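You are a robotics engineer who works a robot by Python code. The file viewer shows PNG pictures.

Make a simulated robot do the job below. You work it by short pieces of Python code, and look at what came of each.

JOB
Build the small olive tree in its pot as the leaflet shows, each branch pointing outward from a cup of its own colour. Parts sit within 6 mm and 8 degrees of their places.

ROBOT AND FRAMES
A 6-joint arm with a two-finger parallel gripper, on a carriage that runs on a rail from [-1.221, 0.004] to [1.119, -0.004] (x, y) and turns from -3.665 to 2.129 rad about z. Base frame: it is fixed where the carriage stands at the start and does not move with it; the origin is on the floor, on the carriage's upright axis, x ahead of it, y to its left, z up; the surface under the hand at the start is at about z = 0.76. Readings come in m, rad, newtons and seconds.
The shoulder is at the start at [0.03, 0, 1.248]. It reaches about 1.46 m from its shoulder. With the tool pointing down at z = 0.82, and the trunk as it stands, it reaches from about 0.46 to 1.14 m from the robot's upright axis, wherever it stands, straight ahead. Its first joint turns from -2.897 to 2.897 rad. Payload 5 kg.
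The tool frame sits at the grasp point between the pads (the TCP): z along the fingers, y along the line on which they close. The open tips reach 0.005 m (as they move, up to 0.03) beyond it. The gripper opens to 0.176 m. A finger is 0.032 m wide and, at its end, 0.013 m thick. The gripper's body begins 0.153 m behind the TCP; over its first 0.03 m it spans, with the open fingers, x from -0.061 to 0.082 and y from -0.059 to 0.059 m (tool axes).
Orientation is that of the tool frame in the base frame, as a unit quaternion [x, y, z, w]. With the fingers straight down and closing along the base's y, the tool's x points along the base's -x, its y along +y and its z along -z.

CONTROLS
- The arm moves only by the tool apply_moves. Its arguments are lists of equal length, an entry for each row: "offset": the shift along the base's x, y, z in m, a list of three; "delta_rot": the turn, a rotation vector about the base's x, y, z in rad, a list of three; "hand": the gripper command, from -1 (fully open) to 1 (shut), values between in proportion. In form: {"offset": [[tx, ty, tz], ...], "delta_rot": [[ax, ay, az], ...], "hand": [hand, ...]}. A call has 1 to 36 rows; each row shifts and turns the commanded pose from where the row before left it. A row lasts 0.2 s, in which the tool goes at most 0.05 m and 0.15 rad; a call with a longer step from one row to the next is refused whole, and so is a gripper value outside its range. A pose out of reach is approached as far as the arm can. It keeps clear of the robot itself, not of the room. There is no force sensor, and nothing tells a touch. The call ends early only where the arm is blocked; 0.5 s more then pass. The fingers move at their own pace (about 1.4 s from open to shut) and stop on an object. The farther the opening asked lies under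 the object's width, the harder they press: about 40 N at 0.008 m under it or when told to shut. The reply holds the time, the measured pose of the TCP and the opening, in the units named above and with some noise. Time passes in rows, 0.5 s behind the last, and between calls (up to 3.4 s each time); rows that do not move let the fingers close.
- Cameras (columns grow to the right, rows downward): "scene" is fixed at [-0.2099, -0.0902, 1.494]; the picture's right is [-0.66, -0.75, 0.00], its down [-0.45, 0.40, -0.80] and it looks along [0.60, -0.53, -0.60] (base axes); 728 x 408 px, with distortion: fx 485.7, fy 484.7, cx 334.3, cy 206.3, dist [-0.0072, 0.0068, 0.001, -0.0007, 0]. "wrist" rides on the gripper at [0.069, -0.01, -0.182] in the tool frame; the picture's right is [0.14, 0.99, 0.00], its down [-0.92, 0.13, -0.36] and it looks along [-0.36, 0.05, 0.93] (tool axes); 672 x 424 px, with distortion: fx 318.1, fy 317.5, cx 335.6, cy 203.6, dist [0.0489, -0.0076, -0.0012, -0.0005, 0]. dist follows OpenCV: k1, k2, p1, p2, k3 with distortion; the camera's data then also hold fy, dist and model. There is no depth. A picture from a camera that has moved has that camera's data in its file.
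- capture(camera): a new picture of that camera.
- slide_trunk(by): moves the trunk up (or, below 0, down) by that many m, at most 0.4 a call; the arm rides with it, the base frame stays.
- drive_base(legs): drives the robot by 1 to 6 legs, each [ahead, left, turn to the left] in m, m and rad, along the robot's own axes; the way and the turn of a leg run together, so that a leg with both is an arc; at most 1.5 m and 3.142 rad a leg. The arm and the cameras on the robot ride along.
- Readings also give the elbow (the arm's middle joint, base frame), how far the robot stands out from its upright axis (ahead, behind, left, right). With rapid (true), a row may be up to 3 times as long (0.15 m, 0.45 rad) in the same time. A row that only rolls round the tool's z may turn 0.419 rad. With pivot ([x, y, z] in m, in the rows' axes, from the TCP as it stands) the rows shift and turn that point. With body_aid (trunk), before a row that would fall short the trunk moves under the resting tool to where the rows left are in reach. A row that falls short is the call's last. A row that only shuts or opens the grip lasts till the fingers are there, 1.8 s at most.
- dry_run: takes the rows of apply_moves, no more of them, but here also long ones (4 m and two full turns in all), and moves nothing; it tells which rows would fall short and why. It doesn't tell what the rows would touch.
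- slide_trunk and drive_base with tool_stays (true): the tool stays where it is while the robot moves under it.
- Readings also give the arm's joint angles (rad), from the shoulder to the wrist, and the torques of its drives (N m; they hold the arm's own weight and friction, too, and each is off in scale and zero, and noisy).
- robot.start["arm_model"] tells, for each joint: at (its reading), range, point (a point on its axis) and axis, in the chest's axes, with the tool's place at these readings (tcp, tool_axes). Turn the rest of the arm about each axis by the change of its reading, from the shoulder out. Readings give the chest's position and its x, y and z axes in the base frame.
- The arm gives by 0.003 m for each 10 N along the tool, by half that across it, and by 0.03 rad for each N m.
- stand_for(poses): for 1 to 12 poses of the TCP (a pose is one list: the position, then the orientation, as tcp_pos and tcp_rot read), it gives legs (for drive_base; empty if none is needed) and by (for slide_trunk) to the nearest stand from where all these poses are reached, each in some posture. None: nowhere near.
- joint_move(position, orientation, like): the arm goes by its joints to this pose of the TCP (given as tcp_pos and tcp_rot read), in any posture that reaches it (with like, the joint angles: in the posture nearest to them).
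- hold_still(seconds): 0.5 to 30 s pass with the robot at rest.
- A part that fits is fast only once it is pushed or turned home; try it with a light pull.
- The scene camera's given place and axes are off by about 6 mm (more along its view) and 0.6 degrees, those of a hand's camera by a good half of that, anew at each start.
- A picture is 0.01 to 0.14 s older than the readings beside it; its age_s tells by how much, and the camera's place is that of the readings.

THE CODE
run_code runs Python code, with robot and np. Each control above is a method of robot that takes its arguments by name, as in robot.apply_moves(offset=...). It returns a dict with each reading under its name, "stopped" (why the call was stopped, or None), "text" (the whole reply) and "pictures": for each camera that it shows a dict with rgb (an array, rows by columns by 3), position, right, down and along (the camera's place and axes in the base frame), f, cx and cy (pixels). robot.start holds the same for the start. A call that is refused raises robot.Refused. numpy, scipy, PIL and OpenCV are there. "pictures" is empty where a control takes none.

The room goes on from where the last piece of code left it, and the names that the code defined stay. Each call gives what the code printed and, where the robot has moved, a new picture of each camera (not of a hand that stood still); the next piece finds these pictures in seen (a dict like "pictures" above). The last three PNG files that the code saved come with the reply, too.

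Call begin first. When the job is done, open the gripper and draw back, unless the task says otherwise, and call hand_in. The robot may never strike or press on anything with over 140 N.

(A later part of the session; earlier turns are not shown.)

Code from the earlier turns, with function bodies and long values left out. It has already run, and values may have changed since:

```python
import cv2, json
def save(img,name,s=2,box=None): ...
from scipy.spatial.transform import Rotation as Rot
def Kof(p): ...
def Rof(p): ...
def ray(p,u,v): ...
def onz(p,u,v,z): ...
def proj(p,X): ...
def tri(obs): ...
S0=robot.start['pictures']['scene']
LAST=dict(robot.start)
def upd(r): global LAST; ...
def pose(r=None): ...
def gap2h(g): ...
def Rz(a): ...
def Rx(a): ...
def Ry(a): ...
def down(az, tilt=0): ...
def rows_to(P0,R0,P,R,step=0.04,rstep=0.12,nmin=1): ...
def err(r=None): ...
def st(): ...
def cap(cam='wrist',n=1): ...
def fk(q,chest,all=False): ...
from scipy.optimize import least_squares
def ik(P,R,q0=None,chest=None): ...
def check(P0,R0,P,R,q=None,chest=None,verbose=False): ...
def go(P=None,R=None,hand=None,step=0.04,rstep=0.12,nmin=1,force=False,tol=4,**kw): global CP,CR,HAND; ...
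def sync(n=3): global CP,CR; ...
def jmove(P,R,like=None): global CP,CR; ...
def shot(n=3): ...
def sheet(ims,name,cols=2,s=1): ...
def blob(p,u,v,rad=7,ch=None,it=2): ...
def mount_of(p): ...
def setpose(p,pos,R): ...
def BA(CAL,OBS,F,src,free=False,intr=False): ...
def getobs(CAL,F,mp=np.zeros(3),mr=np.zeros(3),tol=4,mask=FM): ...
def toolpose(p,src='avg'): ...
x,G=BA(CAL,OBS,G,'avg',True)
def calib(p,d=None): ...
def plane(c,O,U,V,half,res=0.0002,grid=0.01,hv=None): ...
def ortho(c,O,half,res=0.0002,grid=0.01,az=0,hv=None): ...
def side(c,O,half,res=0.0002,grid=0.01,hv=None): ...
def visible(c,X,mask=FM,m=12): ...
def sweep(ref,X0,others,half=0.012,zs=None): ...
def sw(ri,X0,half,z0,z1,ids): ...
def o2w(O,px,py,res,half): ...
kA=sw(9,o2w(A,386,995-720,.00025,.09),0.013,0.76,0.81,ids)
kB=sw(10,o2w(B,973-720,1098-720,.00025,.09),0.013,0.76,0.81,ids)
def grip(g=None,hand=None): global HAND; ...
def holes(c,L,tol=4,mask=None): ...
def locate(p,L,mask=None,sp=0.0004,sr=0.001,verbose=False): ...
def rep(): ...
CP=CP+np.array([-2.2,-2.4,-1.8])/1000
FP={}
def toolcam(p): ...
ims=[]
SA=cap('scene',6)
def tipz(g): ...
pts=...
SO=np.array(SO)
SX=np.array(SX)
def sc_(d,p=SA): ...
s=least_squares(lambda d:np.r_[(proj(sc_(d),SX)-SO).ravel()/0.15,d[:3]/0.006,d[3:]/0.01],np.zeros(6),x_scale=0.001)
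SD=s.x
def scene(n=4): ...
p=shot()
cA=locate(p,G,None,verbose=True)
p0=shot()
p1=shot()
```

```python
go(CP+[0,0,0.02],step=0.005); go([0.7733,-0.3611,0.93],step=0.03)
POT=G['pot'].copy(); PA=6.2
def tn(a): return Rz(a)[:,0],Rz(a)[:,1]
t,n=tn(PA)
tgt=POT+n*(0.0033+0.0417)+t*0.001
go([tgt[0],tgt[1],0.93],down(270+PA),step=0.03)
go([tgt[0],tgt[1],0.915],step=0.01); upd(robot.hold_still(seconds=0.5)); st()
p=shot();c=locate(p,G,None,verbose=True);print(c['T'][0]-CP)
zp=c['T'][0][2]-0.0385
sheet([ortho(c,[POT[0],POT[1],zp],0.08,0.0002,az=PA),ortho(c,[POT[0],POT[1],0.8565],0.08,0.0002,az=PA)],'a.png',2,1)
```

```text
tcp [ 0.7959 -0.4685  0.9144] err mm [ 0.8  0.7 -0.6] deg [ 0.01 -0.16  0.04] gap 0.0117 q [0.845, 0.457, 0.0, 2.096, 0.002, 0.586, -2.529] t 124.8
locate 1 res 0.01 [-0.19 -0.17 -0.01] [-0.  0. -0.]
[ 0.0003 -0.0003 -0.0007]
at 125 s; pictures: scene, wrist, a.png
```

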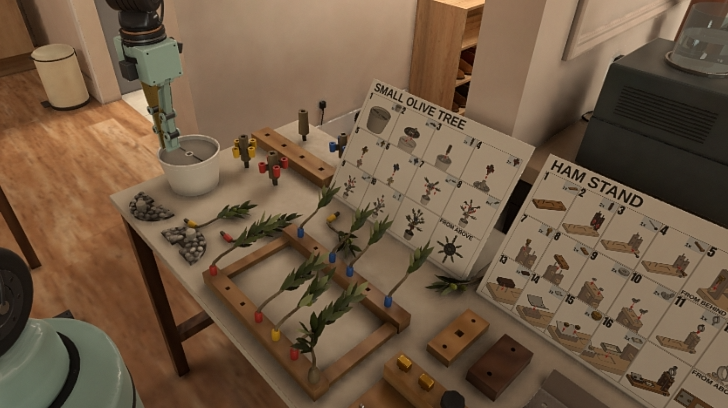

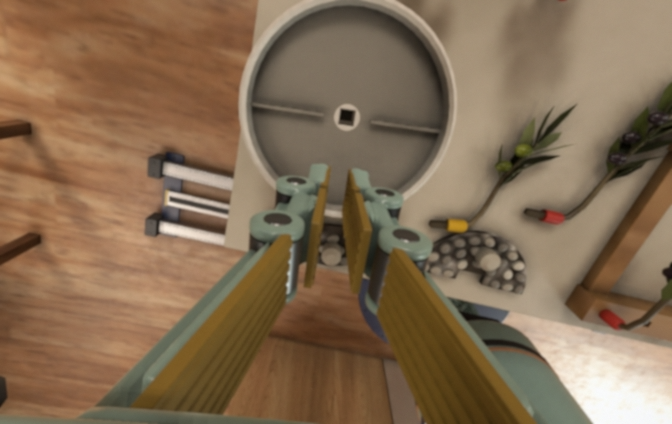

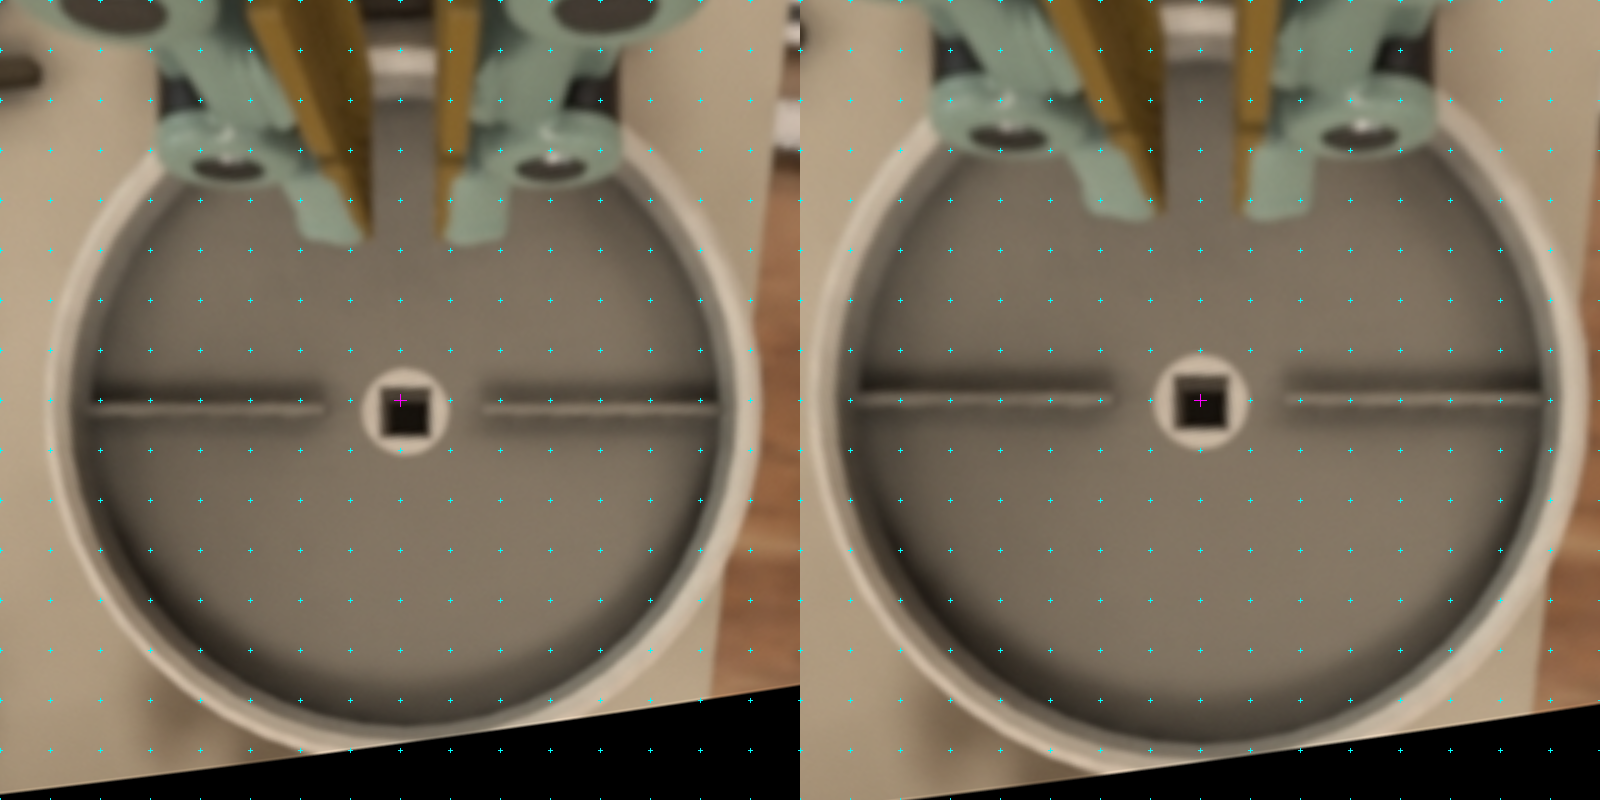

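```python
grip(0.06)
go([0.80,-0.42,0.97],down(180))
go([0.80,-0.40,0.97],down(90))
go([0.85,-0.35,0.93],down(5))
go([0.85,-0.345,0.86],down(5,-40))
go([0.84,-0.345,0.825],down(5,-45),step=0.02); upd(robot.hold_still(seconds=0.5)); st()
p=shot(5);c=calib(p); s_=scene(6)
c1=calib(p1)
sheet([side(c,kA-[0,0,0.0115],0.04,0.0001,0.005),side(c,kB-[0,0,0.0115],0.04,0.0001,0.005),side(c1,kB-[0,0,0.0115],0.04,0.0001,0.005),side(s_,kB-[0,0,0.0115],0.04,0.0001,0.005)],'a.png',2,1)
```

```text
tcp [ 0.8395 -0.3465  0.824 ] err mm [-0.5 -1.5 -1. ] deg [0.1  0.08 0.04] gap 0.0593 q [0.436, 0.831, 0.0, 1.833, -0.387, 1.22, 2.89] t 138.6
at 139 s; pictures: scene, wrist, a.png
```

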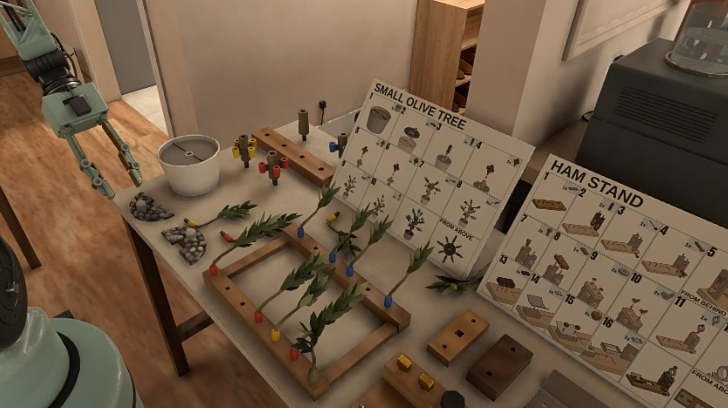

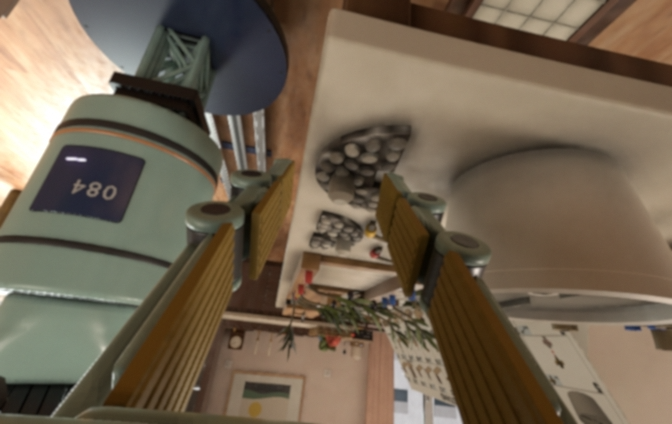

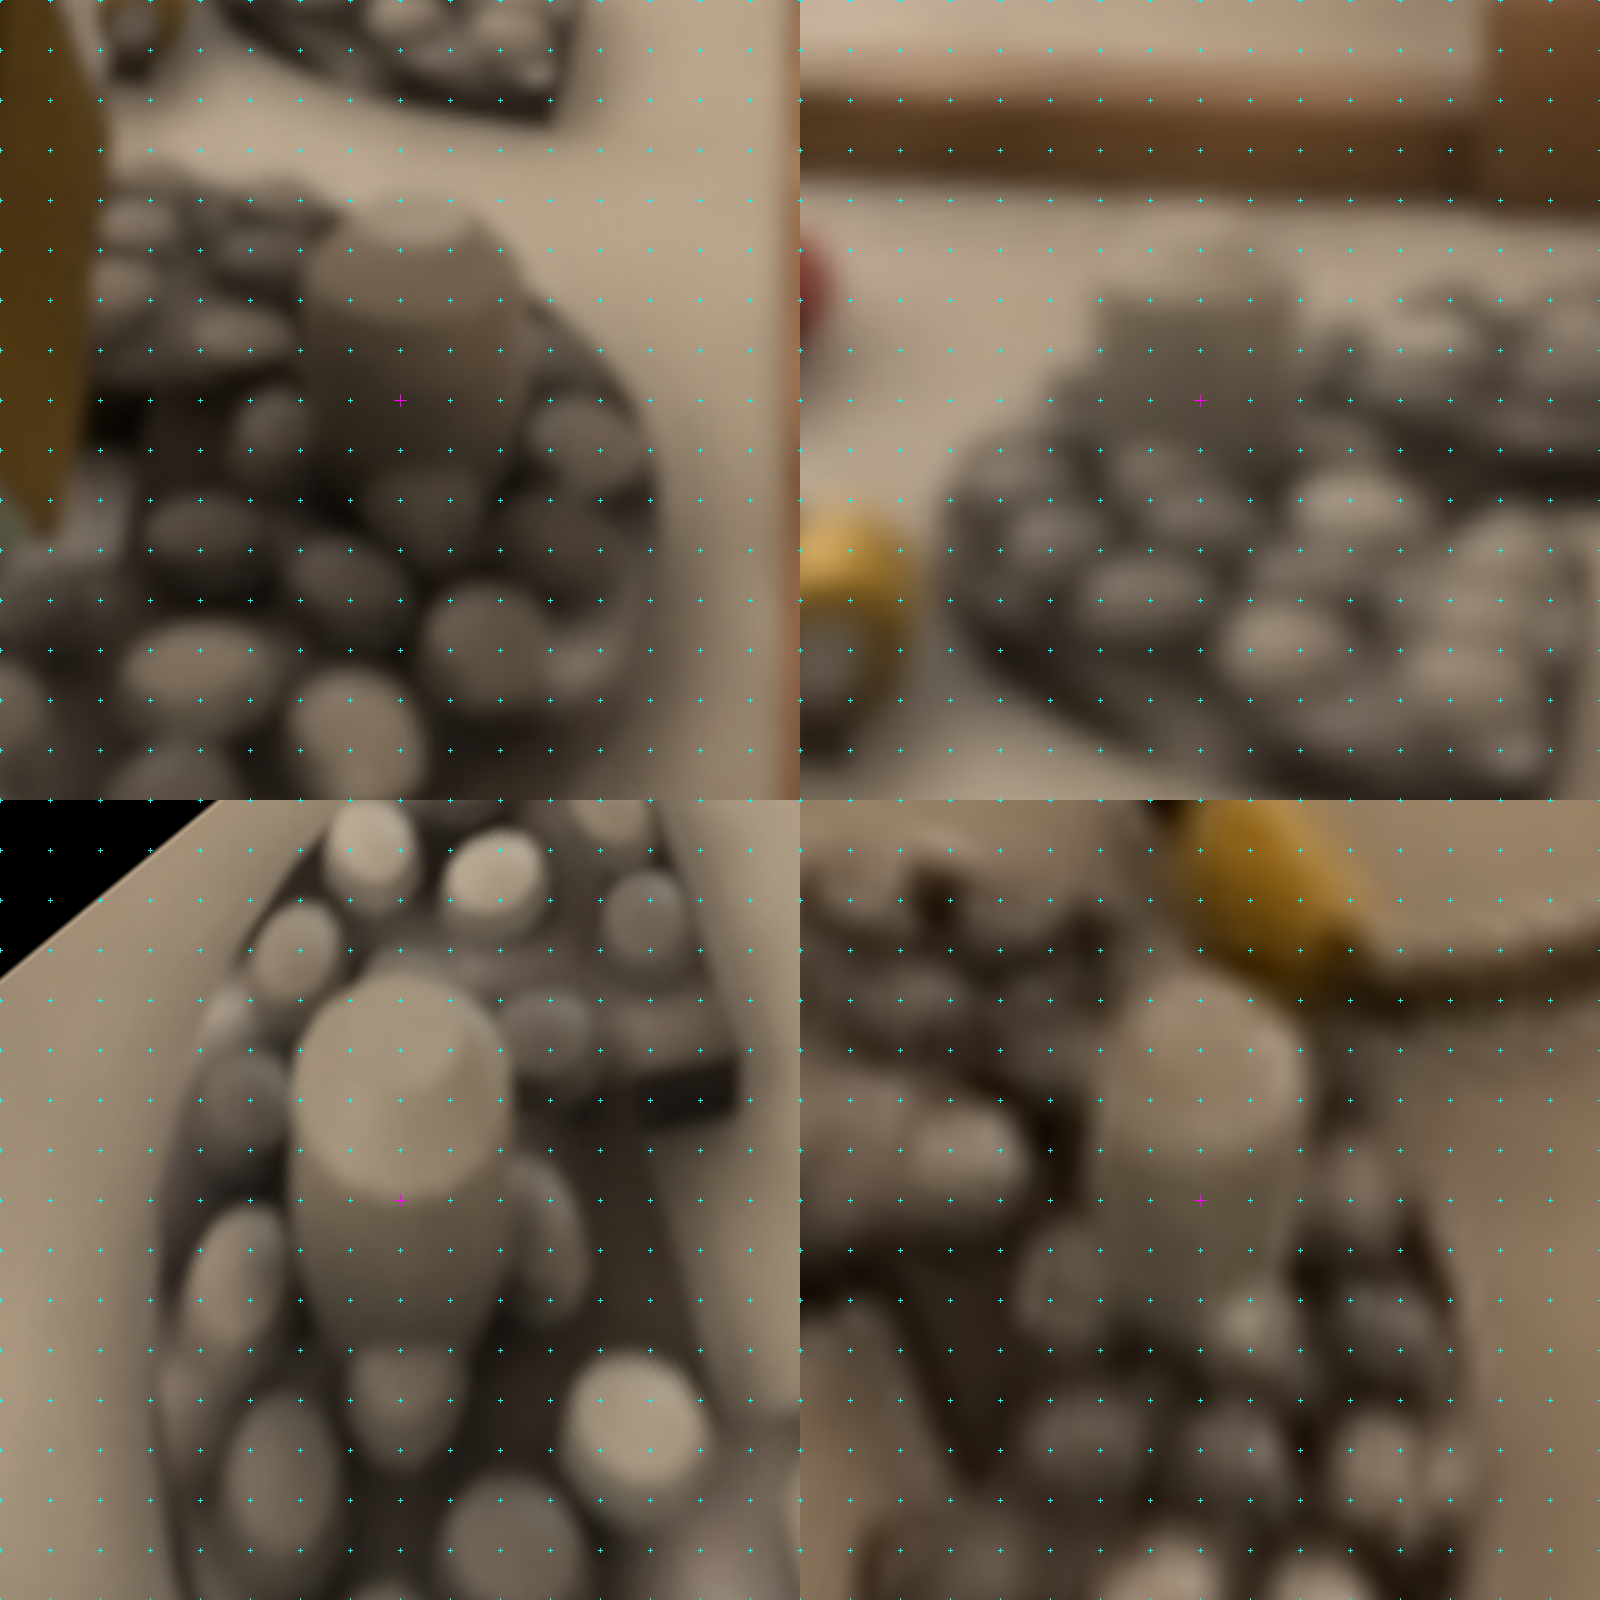

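```python
go([0.85,-0.35,0.93],down(5,-30))
go([0.80,-0.40,0.96],down(90))
go([0.78,-0.38,0.96],down(180))
go([0.7736,-0.3611,0.96],down(277))
go([0.7736,-0.3611,0.86],down(277)); upd(robot.hold_still(seconds=0.5)); st()
p=shot();c=calib(p);print(c['T'][0]-CP)
sheet([ortho(cA,[0.778,-0.38,0.766],0.09,0.0002),ortho(c,[0.778,-0.38,0.766],0.09,0.0002)],'a.png',2,1)
```

```text
tcp [ 0.7758 -0.3621  0.8585] err mm [ 2.2 -1.  -1.5] deg [-0.1   0.24  0.13] gap 0.0593 q [0.737, 0.452, 0.0, 2.323, -0.012, 0.367, -2.421] t 151.0
[ 0.0017 -0.0015 -0.0008]
at 151 s; pictures: scene, wrist, a.png
```

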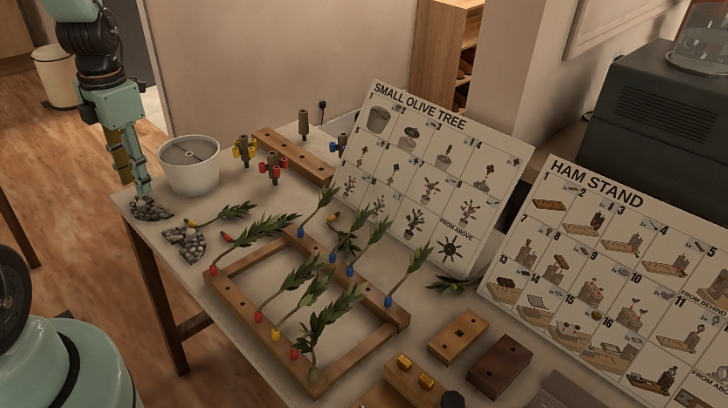

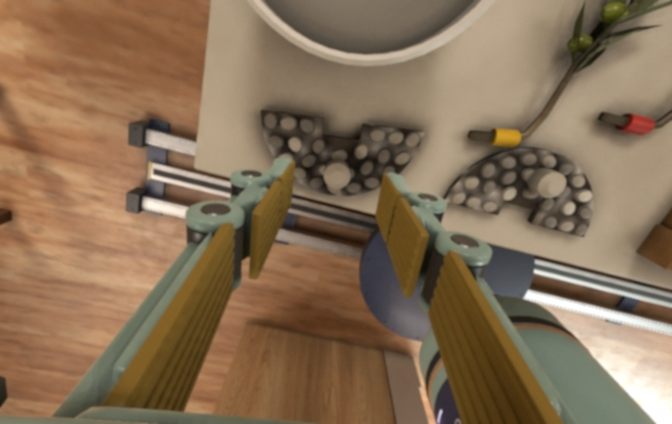

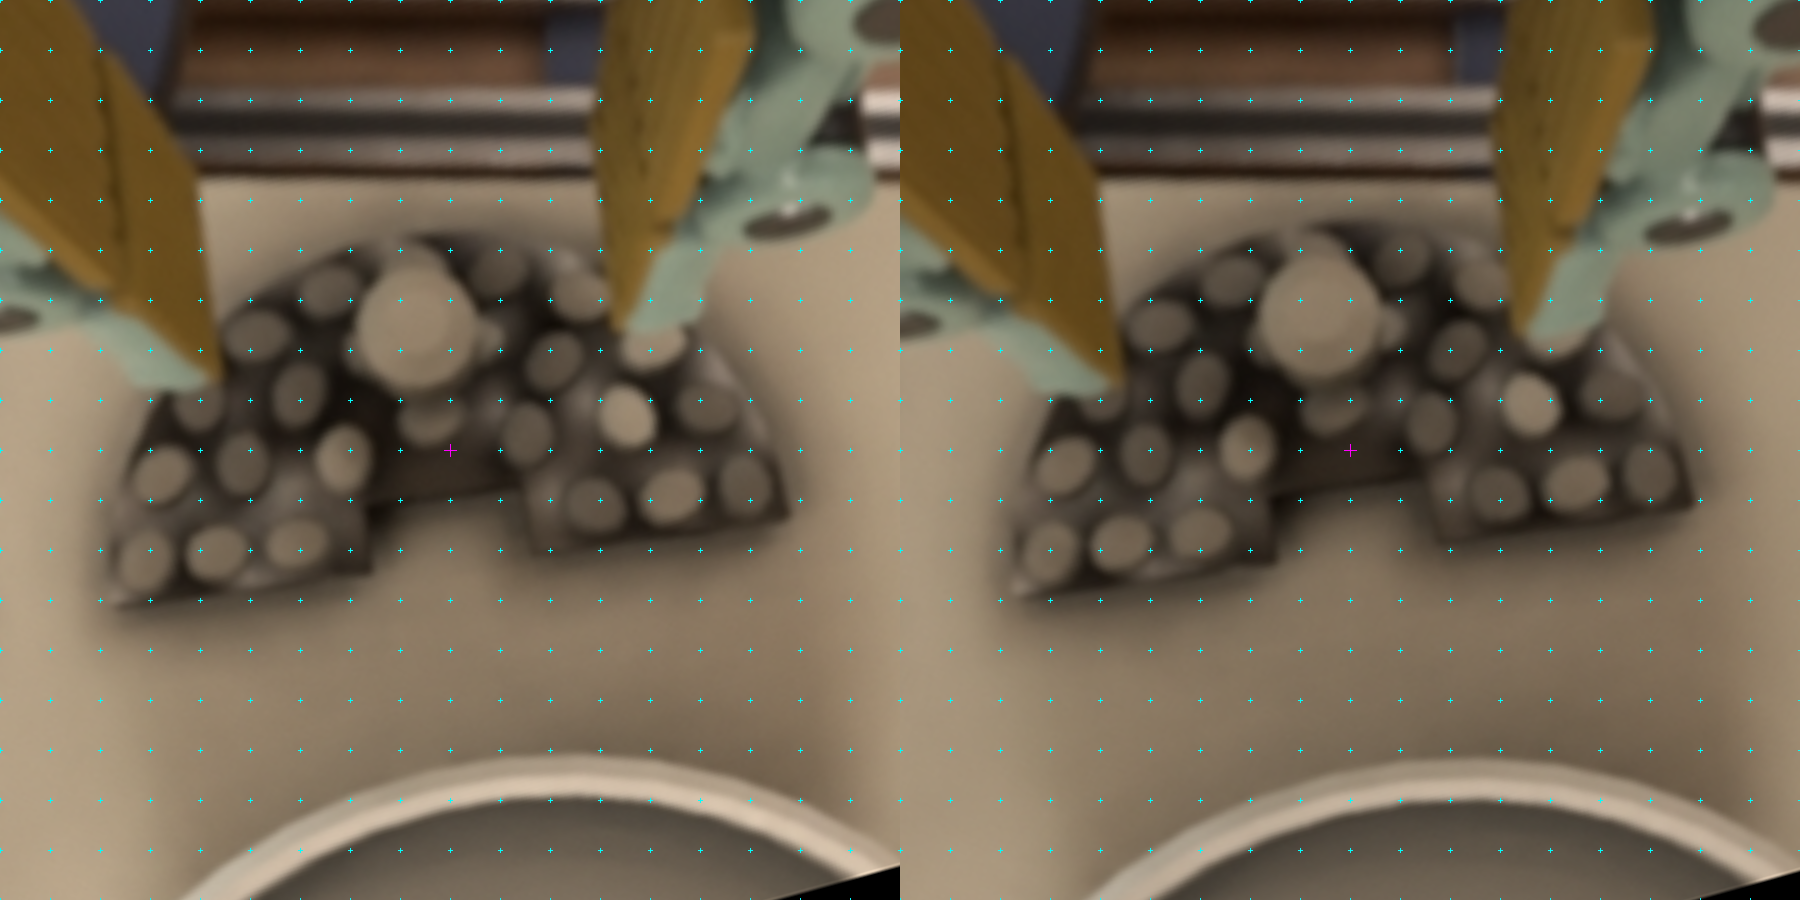

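```python
def crop(c,X,half=40,s=8,marks=None,lines=None):
    u,v=proj(c,X)[0]; x0,y0=int(round(u))-half,int(round(v))-half
    M=np.array([[s,0,-x0*s+(s-1)/2],[0,s,-y0*s+(s-1)/2]],float)
    im=cv2.warpAffine(c['rgb'],M,(2*half*s,2*half*s),flags=cv2.INTER_CUBIC)
    f=lambda X:[(int(round(a*16)),int(round(b*16))) for a,b in (proj(c,X)@M[:,:2].T+M[:,2])]
    if marks is not None:
        for q in f(marks): cv2.circle(im,q,32,(0,255,255),-1,cv2.LINE_AA,4)
    for L in (lines or []):
        col=(0,255,255)
        if isinstance(L,tuple): L,col=L
        q=f(L)
        for a,b in zip(q[:-1],q[1:]): cv2.line(im,a,b,col,1,cv2.LINE_AA,4)
    return im
def padlines(P,R,g):
    out=[]
    for s in (1,-1):
        z=tipz(g)
        out.append(P+np.array([[.016,s*g/2,z-.045],[.016,s*g/2,z],[-.016,s*g/2,z],[-.016,s*g/2,z-.045]])@R.T)
        out.append(P+np.array([[.016,s*g/2,z],[.016,s*(g/2+.013),z],[-.016,s*(g/2+.013),z],[-.016,s*g/2,z]])@R.T)
    return out
CP=CP+np.array([1.0,-0.8,-0.8])/1000
kA2=np.array([0.7738,-0.3588,0])
go([0.7738,-0.3588,0.88],down(187.5)); grip(0.036)
go([0.7738,-0.3588,0.825],step=0.02); go([0.7738,-0.3588,0.8045],step=0.008); upd(robot.hold_still(seconds=0.5)); st(); print(LAST['joint torques'])
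p=shot();c=calib(p);s_=scene(6);P,R=c['T'];print(P-CP)
sheet([crop(s_,P+R[:,2]*.02,25,16,lines=padlines(P,R,0.036)),crop(c,P+R[:,2]*.02,80,5,lines=padlines(P,R,0.036))],'a.png',2,1)
```

```text
tcp [ 0.7746 -0.3593  0.8061] err mm [ 0.8 -0.5  1.6] deg [-0.12  0.11  0.18] gap 0.0355 q [0.735, 0.543, 0.0, 2.354, -0.012, 0.244, -0.857] t 157.4
[-0.77, -44.88, 0.5, -10.5, 0.27, -0.42, -0.31]
[-0.0003 -0.0003  0.0004]
at 157 s; pictures: scene, wrist, a.png
```

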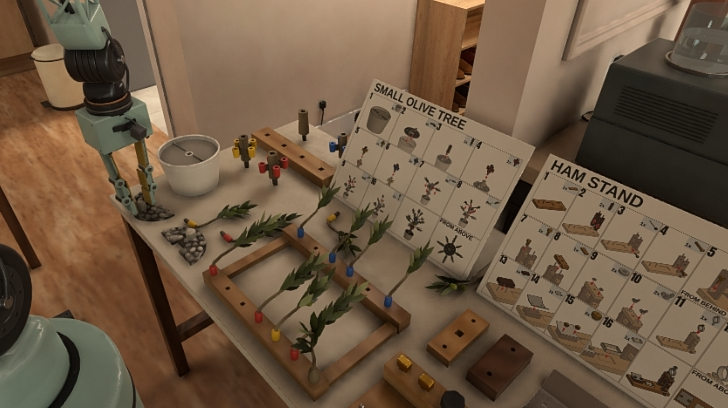

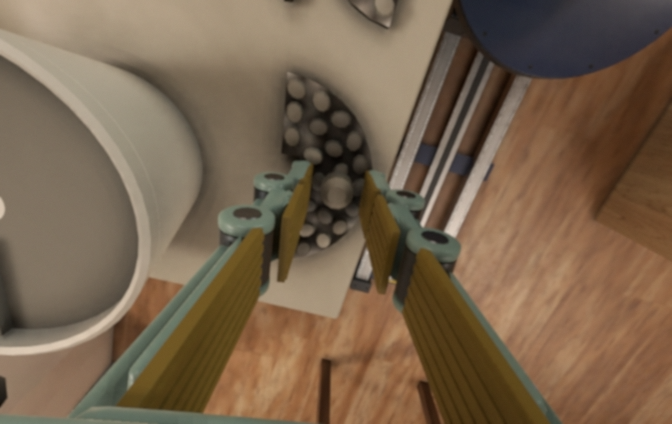

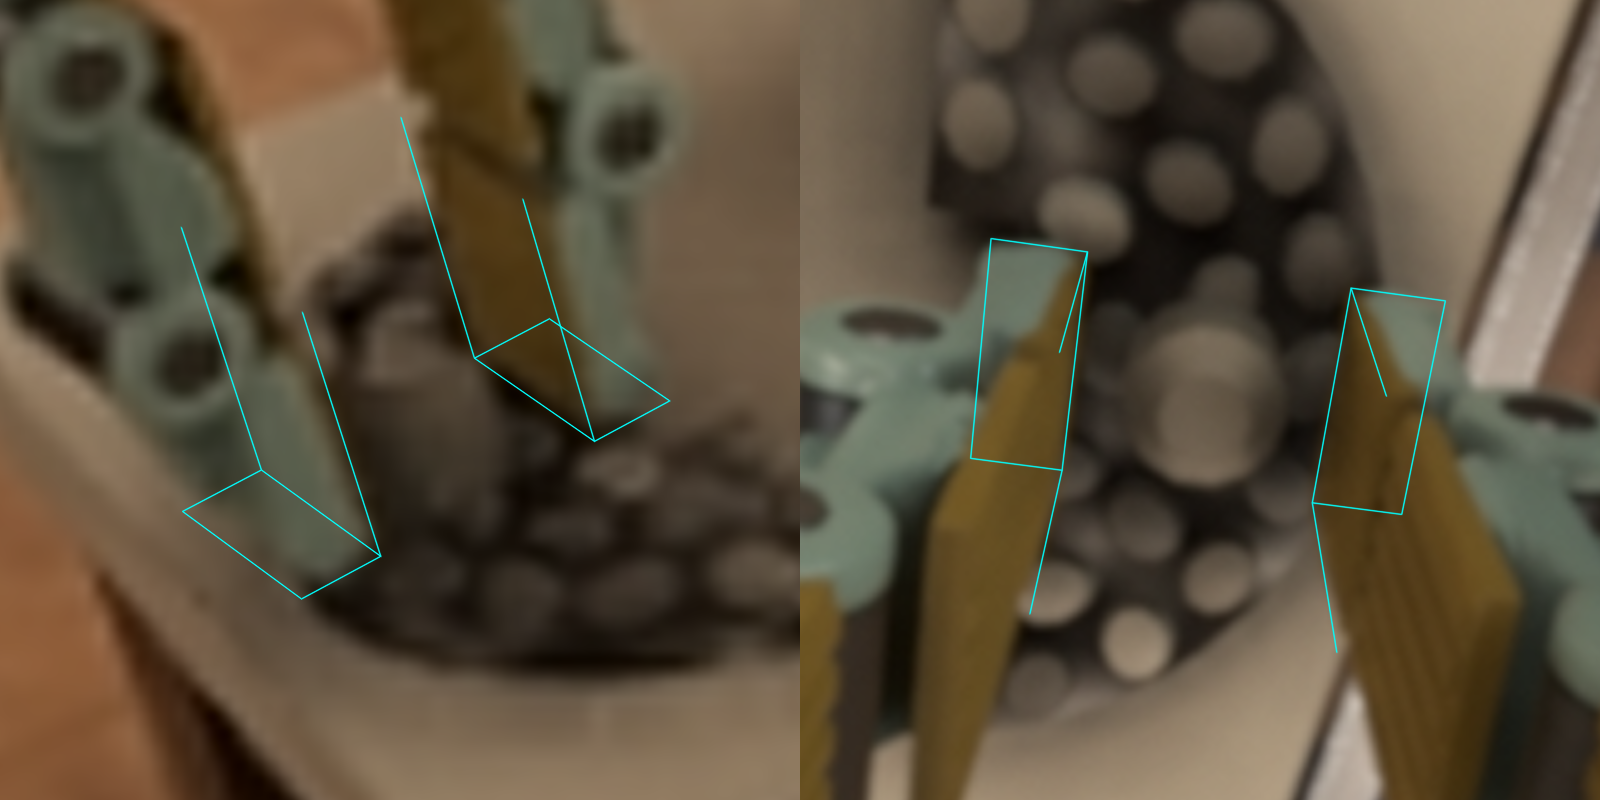

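```python
go([0.7738,-0.3588,0.801],step=0.002); st(); print(LAST['joint torques'])
print(grip(hand=1.0)); upd(robot.hold_still(seconds=0.5)); st(); print(LAST['joint torques'])
p0=shot()
go(CP+[0,0,0.004],step=0.002); st(); p1=shot()
go(CP+[0,0,0.008],step=0.002); upd(robot.hold_still(seconds=1.5)); st(); p2=shot(); s_=scene()
sheet([q['rgb'][50:290,230:450] for q in (p0,p1,p2)],'a.png',3,2.6)
save(crop(s_,CP-[0,0,.03],45,10),'b.png',1)
```

```text
tcp [ 0.7744 -0.3599  0.8034] err mm [ 0.6 -1.1  2.4] deg [-0.12  0.11  0.18] gap 0.0355 q [0.735, 0.55, 0.0, 2.354, -0.012, 0.237, -0.857] t 158.0
[-1.63, -46.38, 1.79, -10.25, 0.23, -0.73, -0.48]
0.0206
tcp [ 0.7742 -0.3598  0.8035] err mm [ 0.4 -1.   2.5] deg [-0.24  0.1   0.18] gap 0.0206 q [0.735, 0.55, 0.0, 2.354, -0.014, 0.236, -0.855] t 159.3
[-0.17, -45.93, 2.15, -11.63, 0.32, -0.44, -0.43]
tcp [ 0.7745 -0.3594  0.8052] err mm [ 0.7 -0.6  0.2] deg [-0.12  0.11  0.18] gap 0.0206 q [0.735, 0.541, 0.0, 2.353, -0.01, 0.246, -0.859] t 160.2
tcp [ 0.7743 -0.359   0.8133] err mm [ 0.5 -0.2  0.3] deg [-0.12  0.11  0.18] gap 0.0206 q [0.735, 0.529, 0.0, 2.349, -0.01, 0.264, -0.859] t 163.2
at 163 s; pictures: scene, wrist, a.png, b.png
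```

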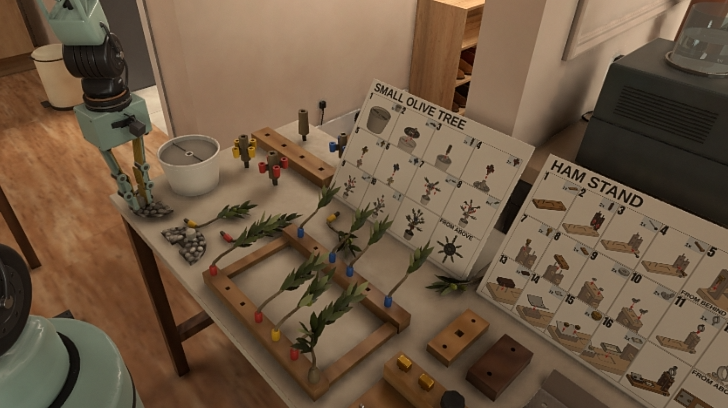

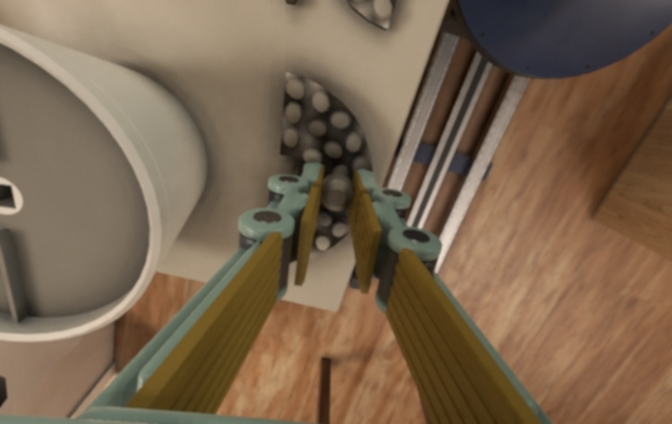

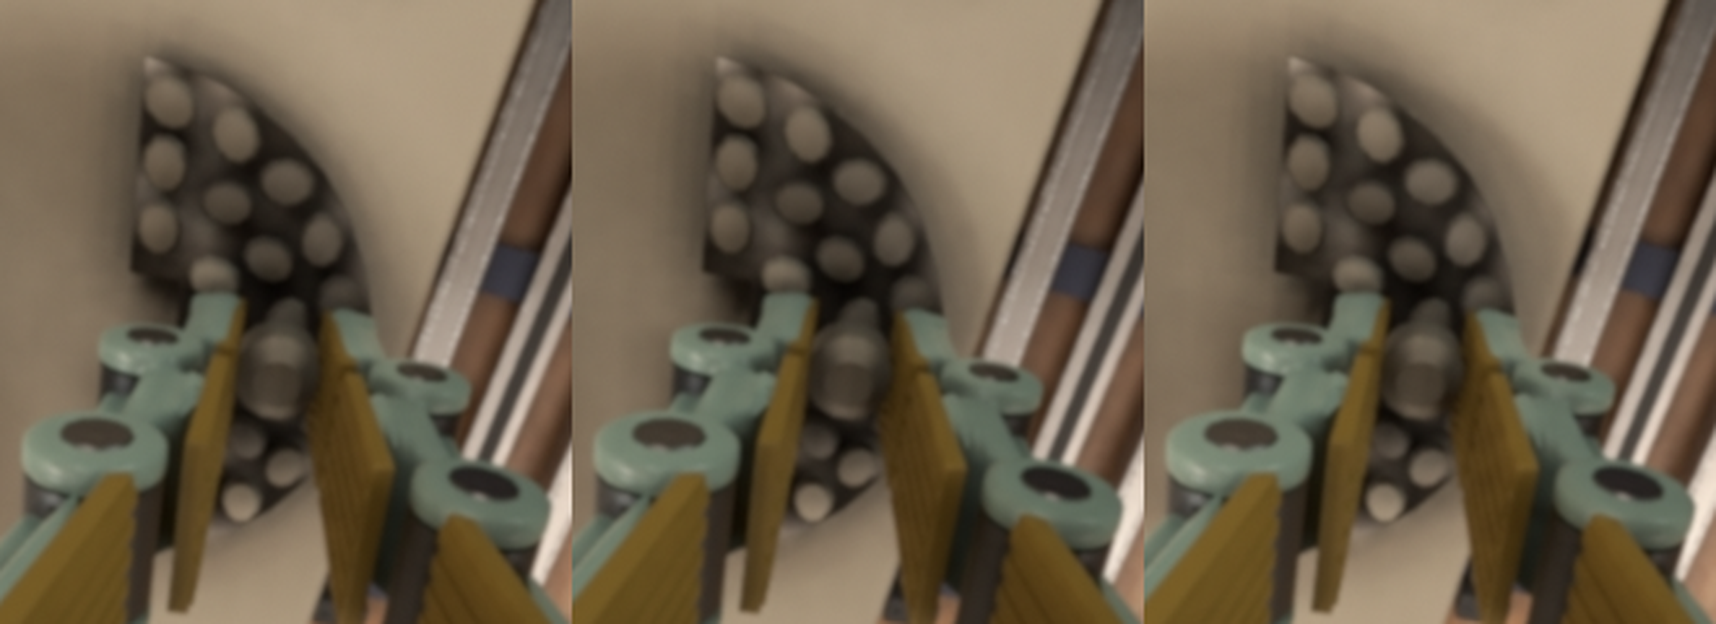

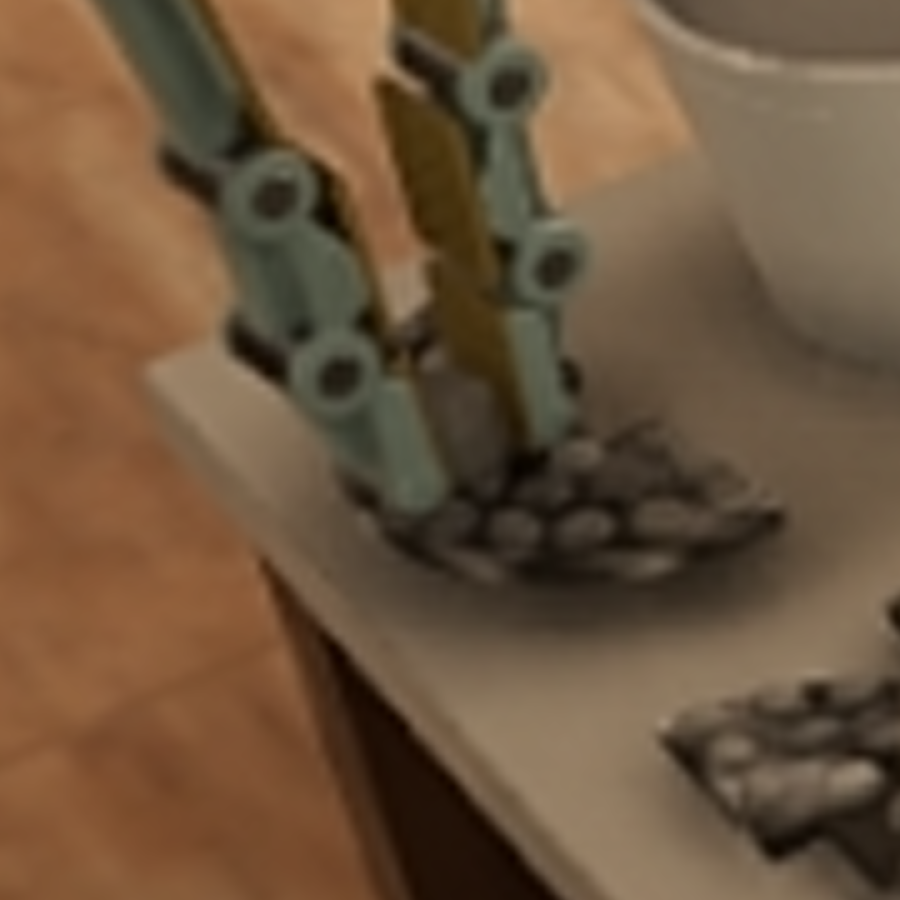

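```python
go([CP[0],CP[1],0.92],step=0.015); print(LAST['finger_gap'])
assert LAST['finger_gap']>0.019
go([tgt[0],tgt[1],0.92],down(180+PA),step=0.015)
go([tgt[0],tgt[1],0.908],step=0.006); upd(robot.hold_still(seconds=0.5)); st()
p=shot();c=locate(p,G,None,verbose=True);print(c['T'][0]-CP)
zp=c['T'][0][2]-0.0355
sheet([ortho(c,[POT[0],POT[1],zp],0.08,0.0002,az=PA),ortho(c,[POT[0],POT[1],0.8565],0.08,0.0002,az=PA)],'a.png',2,1)
```

```text
0.0206
tcp [ 0.7963 -0.4695  0.9095] err mm [ 1.2 -0.3  1.5] deg [0.22 0.13 0.11] gap 0.0206 q [0.845, 0.464, 0.0, 2.098, 0.003, 0.581, -0.958] t 168.8
locate 5 res 0.09 [ 0.18 -0.54 -0.31] [ 0.08 -0.04 -0.08]
[ 0.0005 -0.0008  0.001 ]
at 169 s; pictures: scene, wrist, a.png
```

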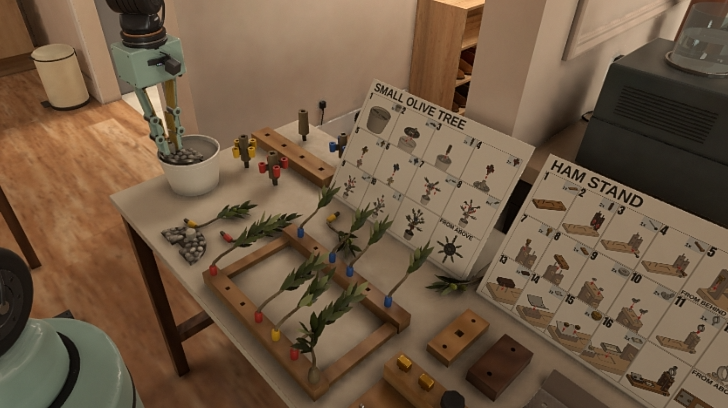

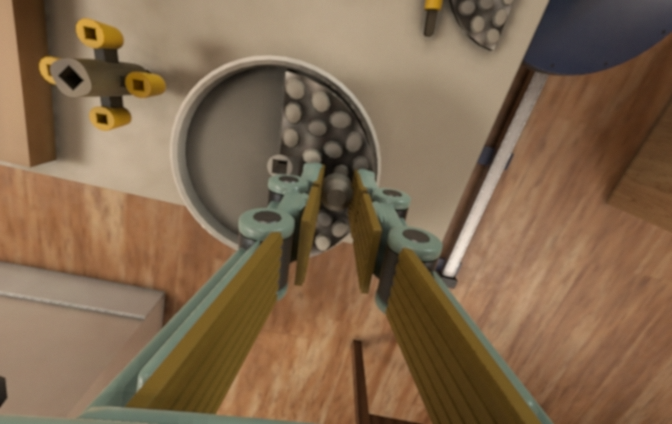

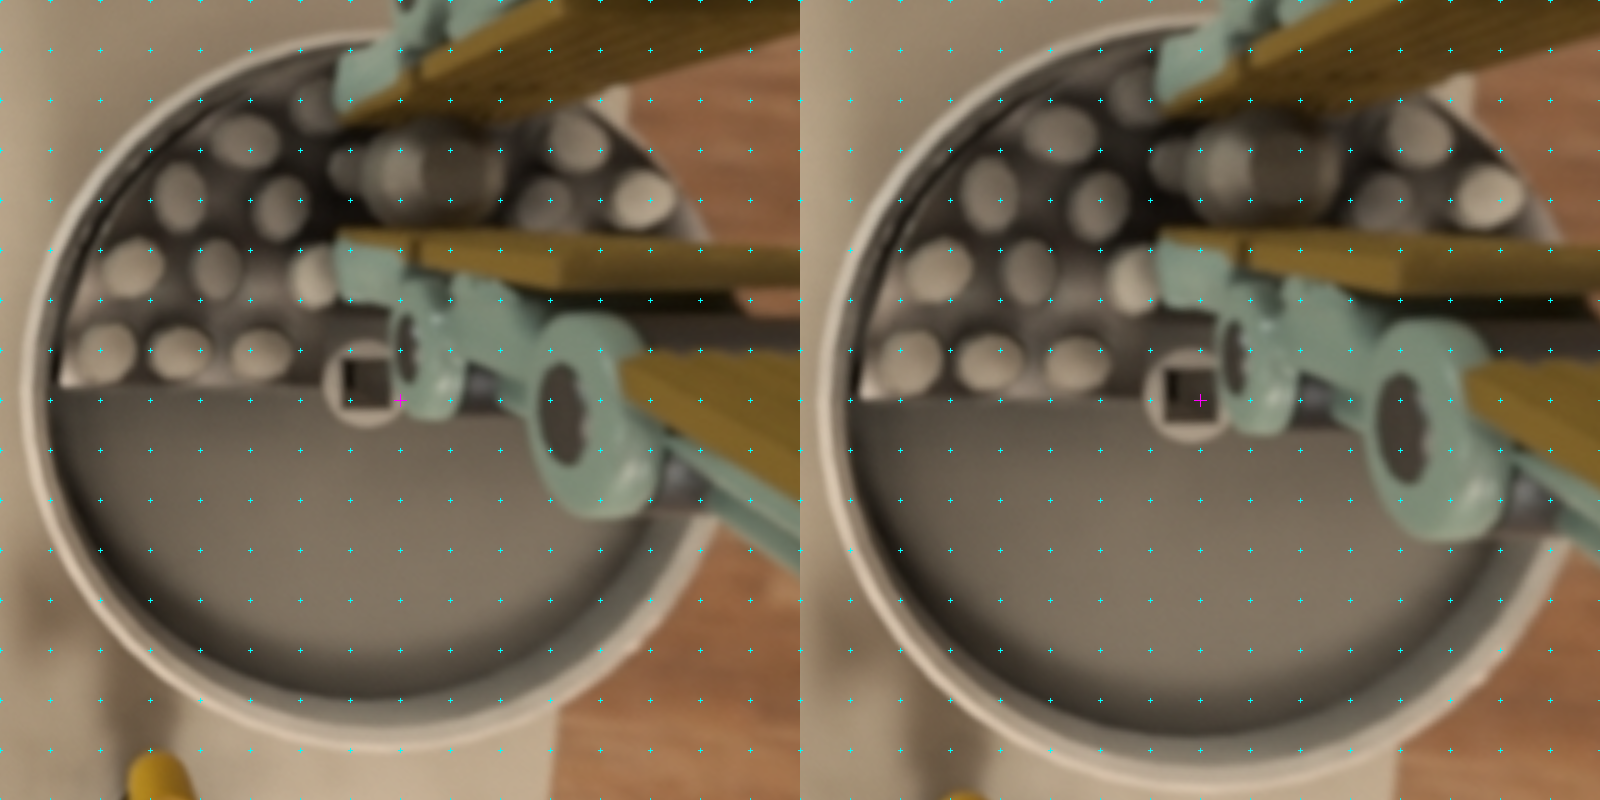

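```python
go(CP+n*0.0006-t*0.0007)
for z in [0.900,0.895,0.892,0.890]:
    go([CP[0],CP[1],z],step=0.002); p=shot(1); c=locate(p,G); print(z,((c['T'][0]-CP)*1000).round(1),LAST['joint torques'],LAST['finger_gap'])
p=shot();c=locate(p,G,None,verbose=True)
sheet([ortho(c,[POT[0],POT[1],0.856],0.08,0.0002,az=PA),crop(scene(),POT,40,10)],'a.png',2,1)
```

```text
0.9 [ 1.3 -1.   1. ] [-2.15, -48.8, 0.33, -20.59, 0.17, -0.36, -0.09] 0.0206
0.895 [ 1.  -0.8  0.7] [-1.4, -49.92, -0.76, -19.58, -0.06, -0.53, -0.04] 0.0206
0.892 [ 1.  -0.6  1.2] [-1.71, -48.42, 0.57, -19.78, 0.44, -0.53, -0.34] 0.0206
0.89 [ 1.  -0.7  1.9] [-0.08, -47.72, 0.72, -19.88, 0.47, -0.44, -0.25] 0.0206
locate 5 res 0.27 [ 0.64 -0.2   0.4 ] [ 0.05 -0.01 -0.19]
at 172 s; pictures: scene, wrist, a.png
```

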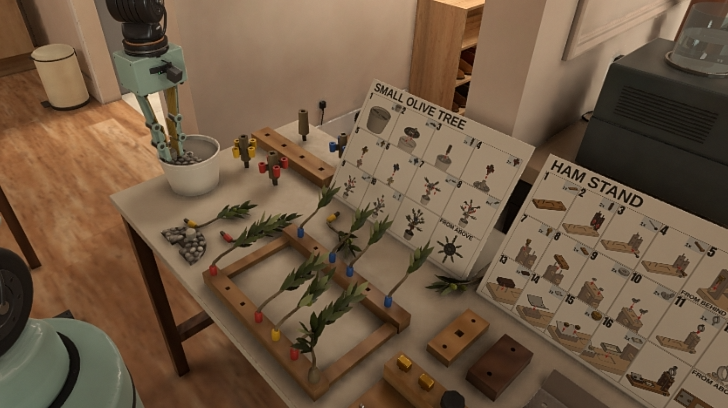

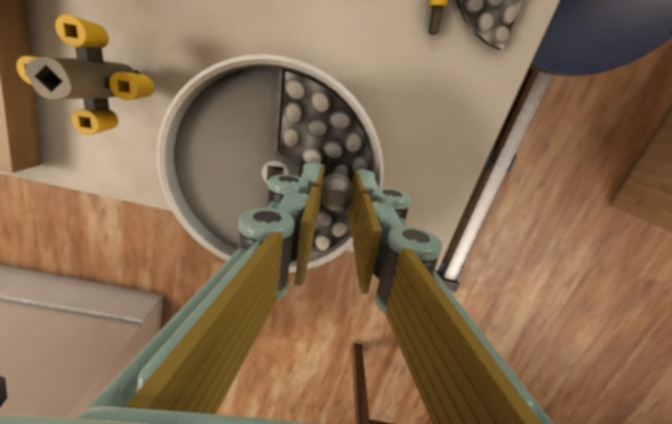

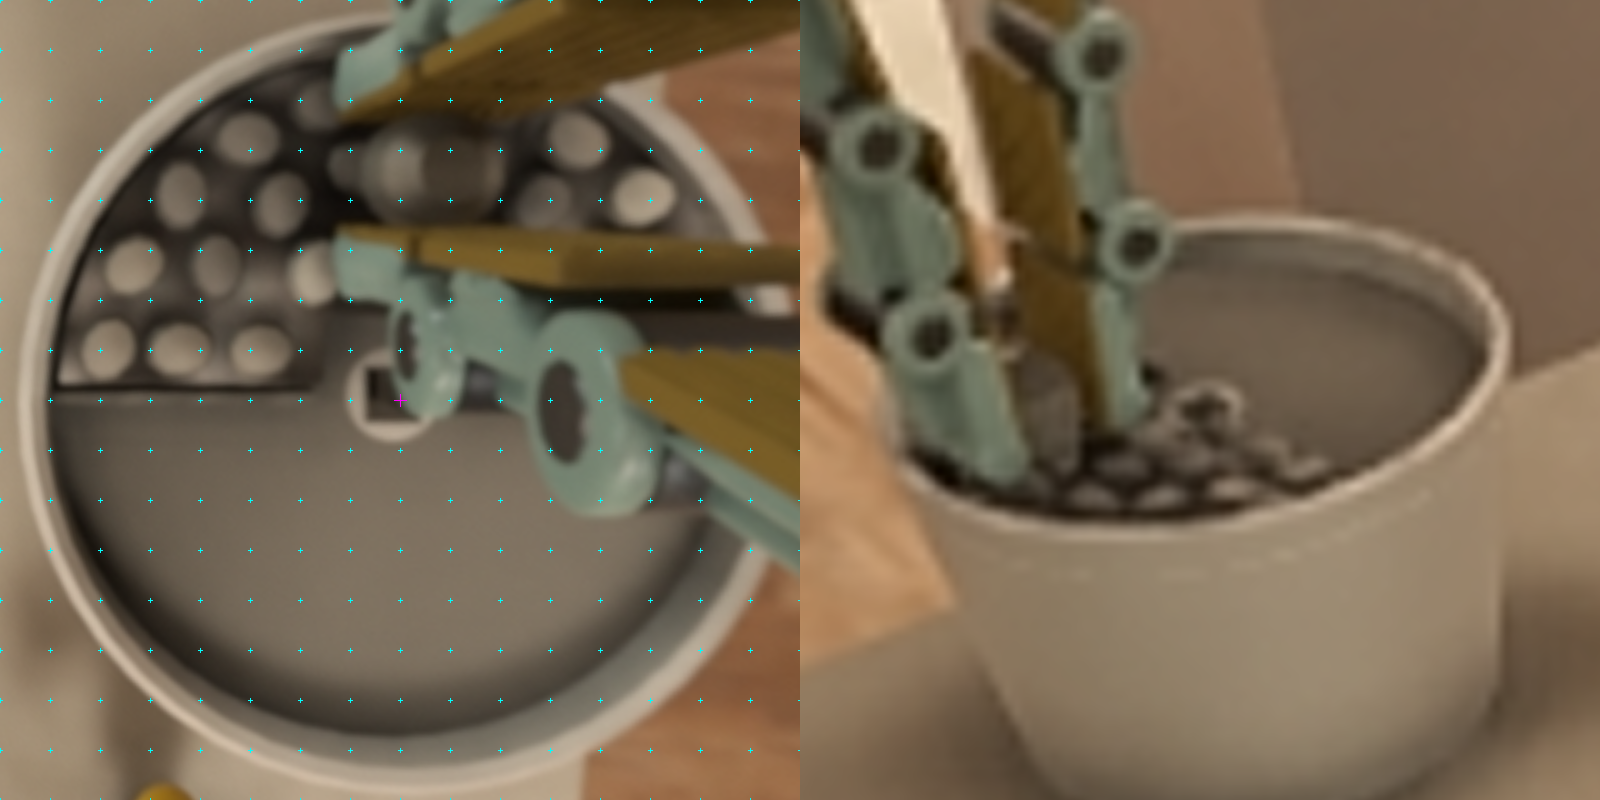

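```python
for z in [0.8885,0.887]:
    go([CP[0],CP[1],z],step=0.002,tol=7); p=shot(1); c=locate(p,G); print(z,((c['T'][0]-CP)*1000).round(1),LAST['joint torques'],LAST['finger_gap'])
go(CP+[0,0,0.002],tol=7)
grip(0.034); go(CP+[0,0,0.05],step=0.015)
go([0.62,-0.40,0.94]); grip(0.05)
go([kB[0],kB[1],0.94],down(180)); 
print(ik(np.array([kB[0],kB[1],0.80]),down(180)))
go([kB[0],kB[1],0.87],down(180),step=0.02); upd(robot.hold_still(seconds=0.5)); st()
p=shot();cB=locate(p,G,None,verbose=True);print(cB['T'][0]-CP)
sheet([ortho(cB,[0.604,-0.38,0.766],0.08,0.0002),ortho(cB,kB,0.08,0.0002)],'a.png',2,1)
```

```text
0.8885 [ 1.  -0.5  3.1] [-2.41, -44.0, 0.08, -16.8, 0.8, -0.21, -0.83] 0.0206
0.887 [ 1.  -0.5  4.9] [-0.55, -42.41, 1.83, -14.72, 0.26, -1.01, -0.18] 0.0206
(array([ 1.0608,  0.5099,  0.    ,  2.5225,  0.    ,  0.1092, -1.0607]), np.float64(1.735490936196328e-13))
tcp [ 0.602  -0.3977  0.8698] err mm [ 0.4 -1.1 -0.2] deg [ 0.11 -0.    0.34] gap 0.0502 q [1.061, 0.367, 0.0, 2.482, 0.007, 0.297, -1.075] t 179.9
locate 2 res 0.03 [0.57 0.46 0.05] [ 0.01 -0.    0.08]
[ 0.0002 -0.0008  0.    ]
at 180 s; pictures: scene, wrist, a.png
```

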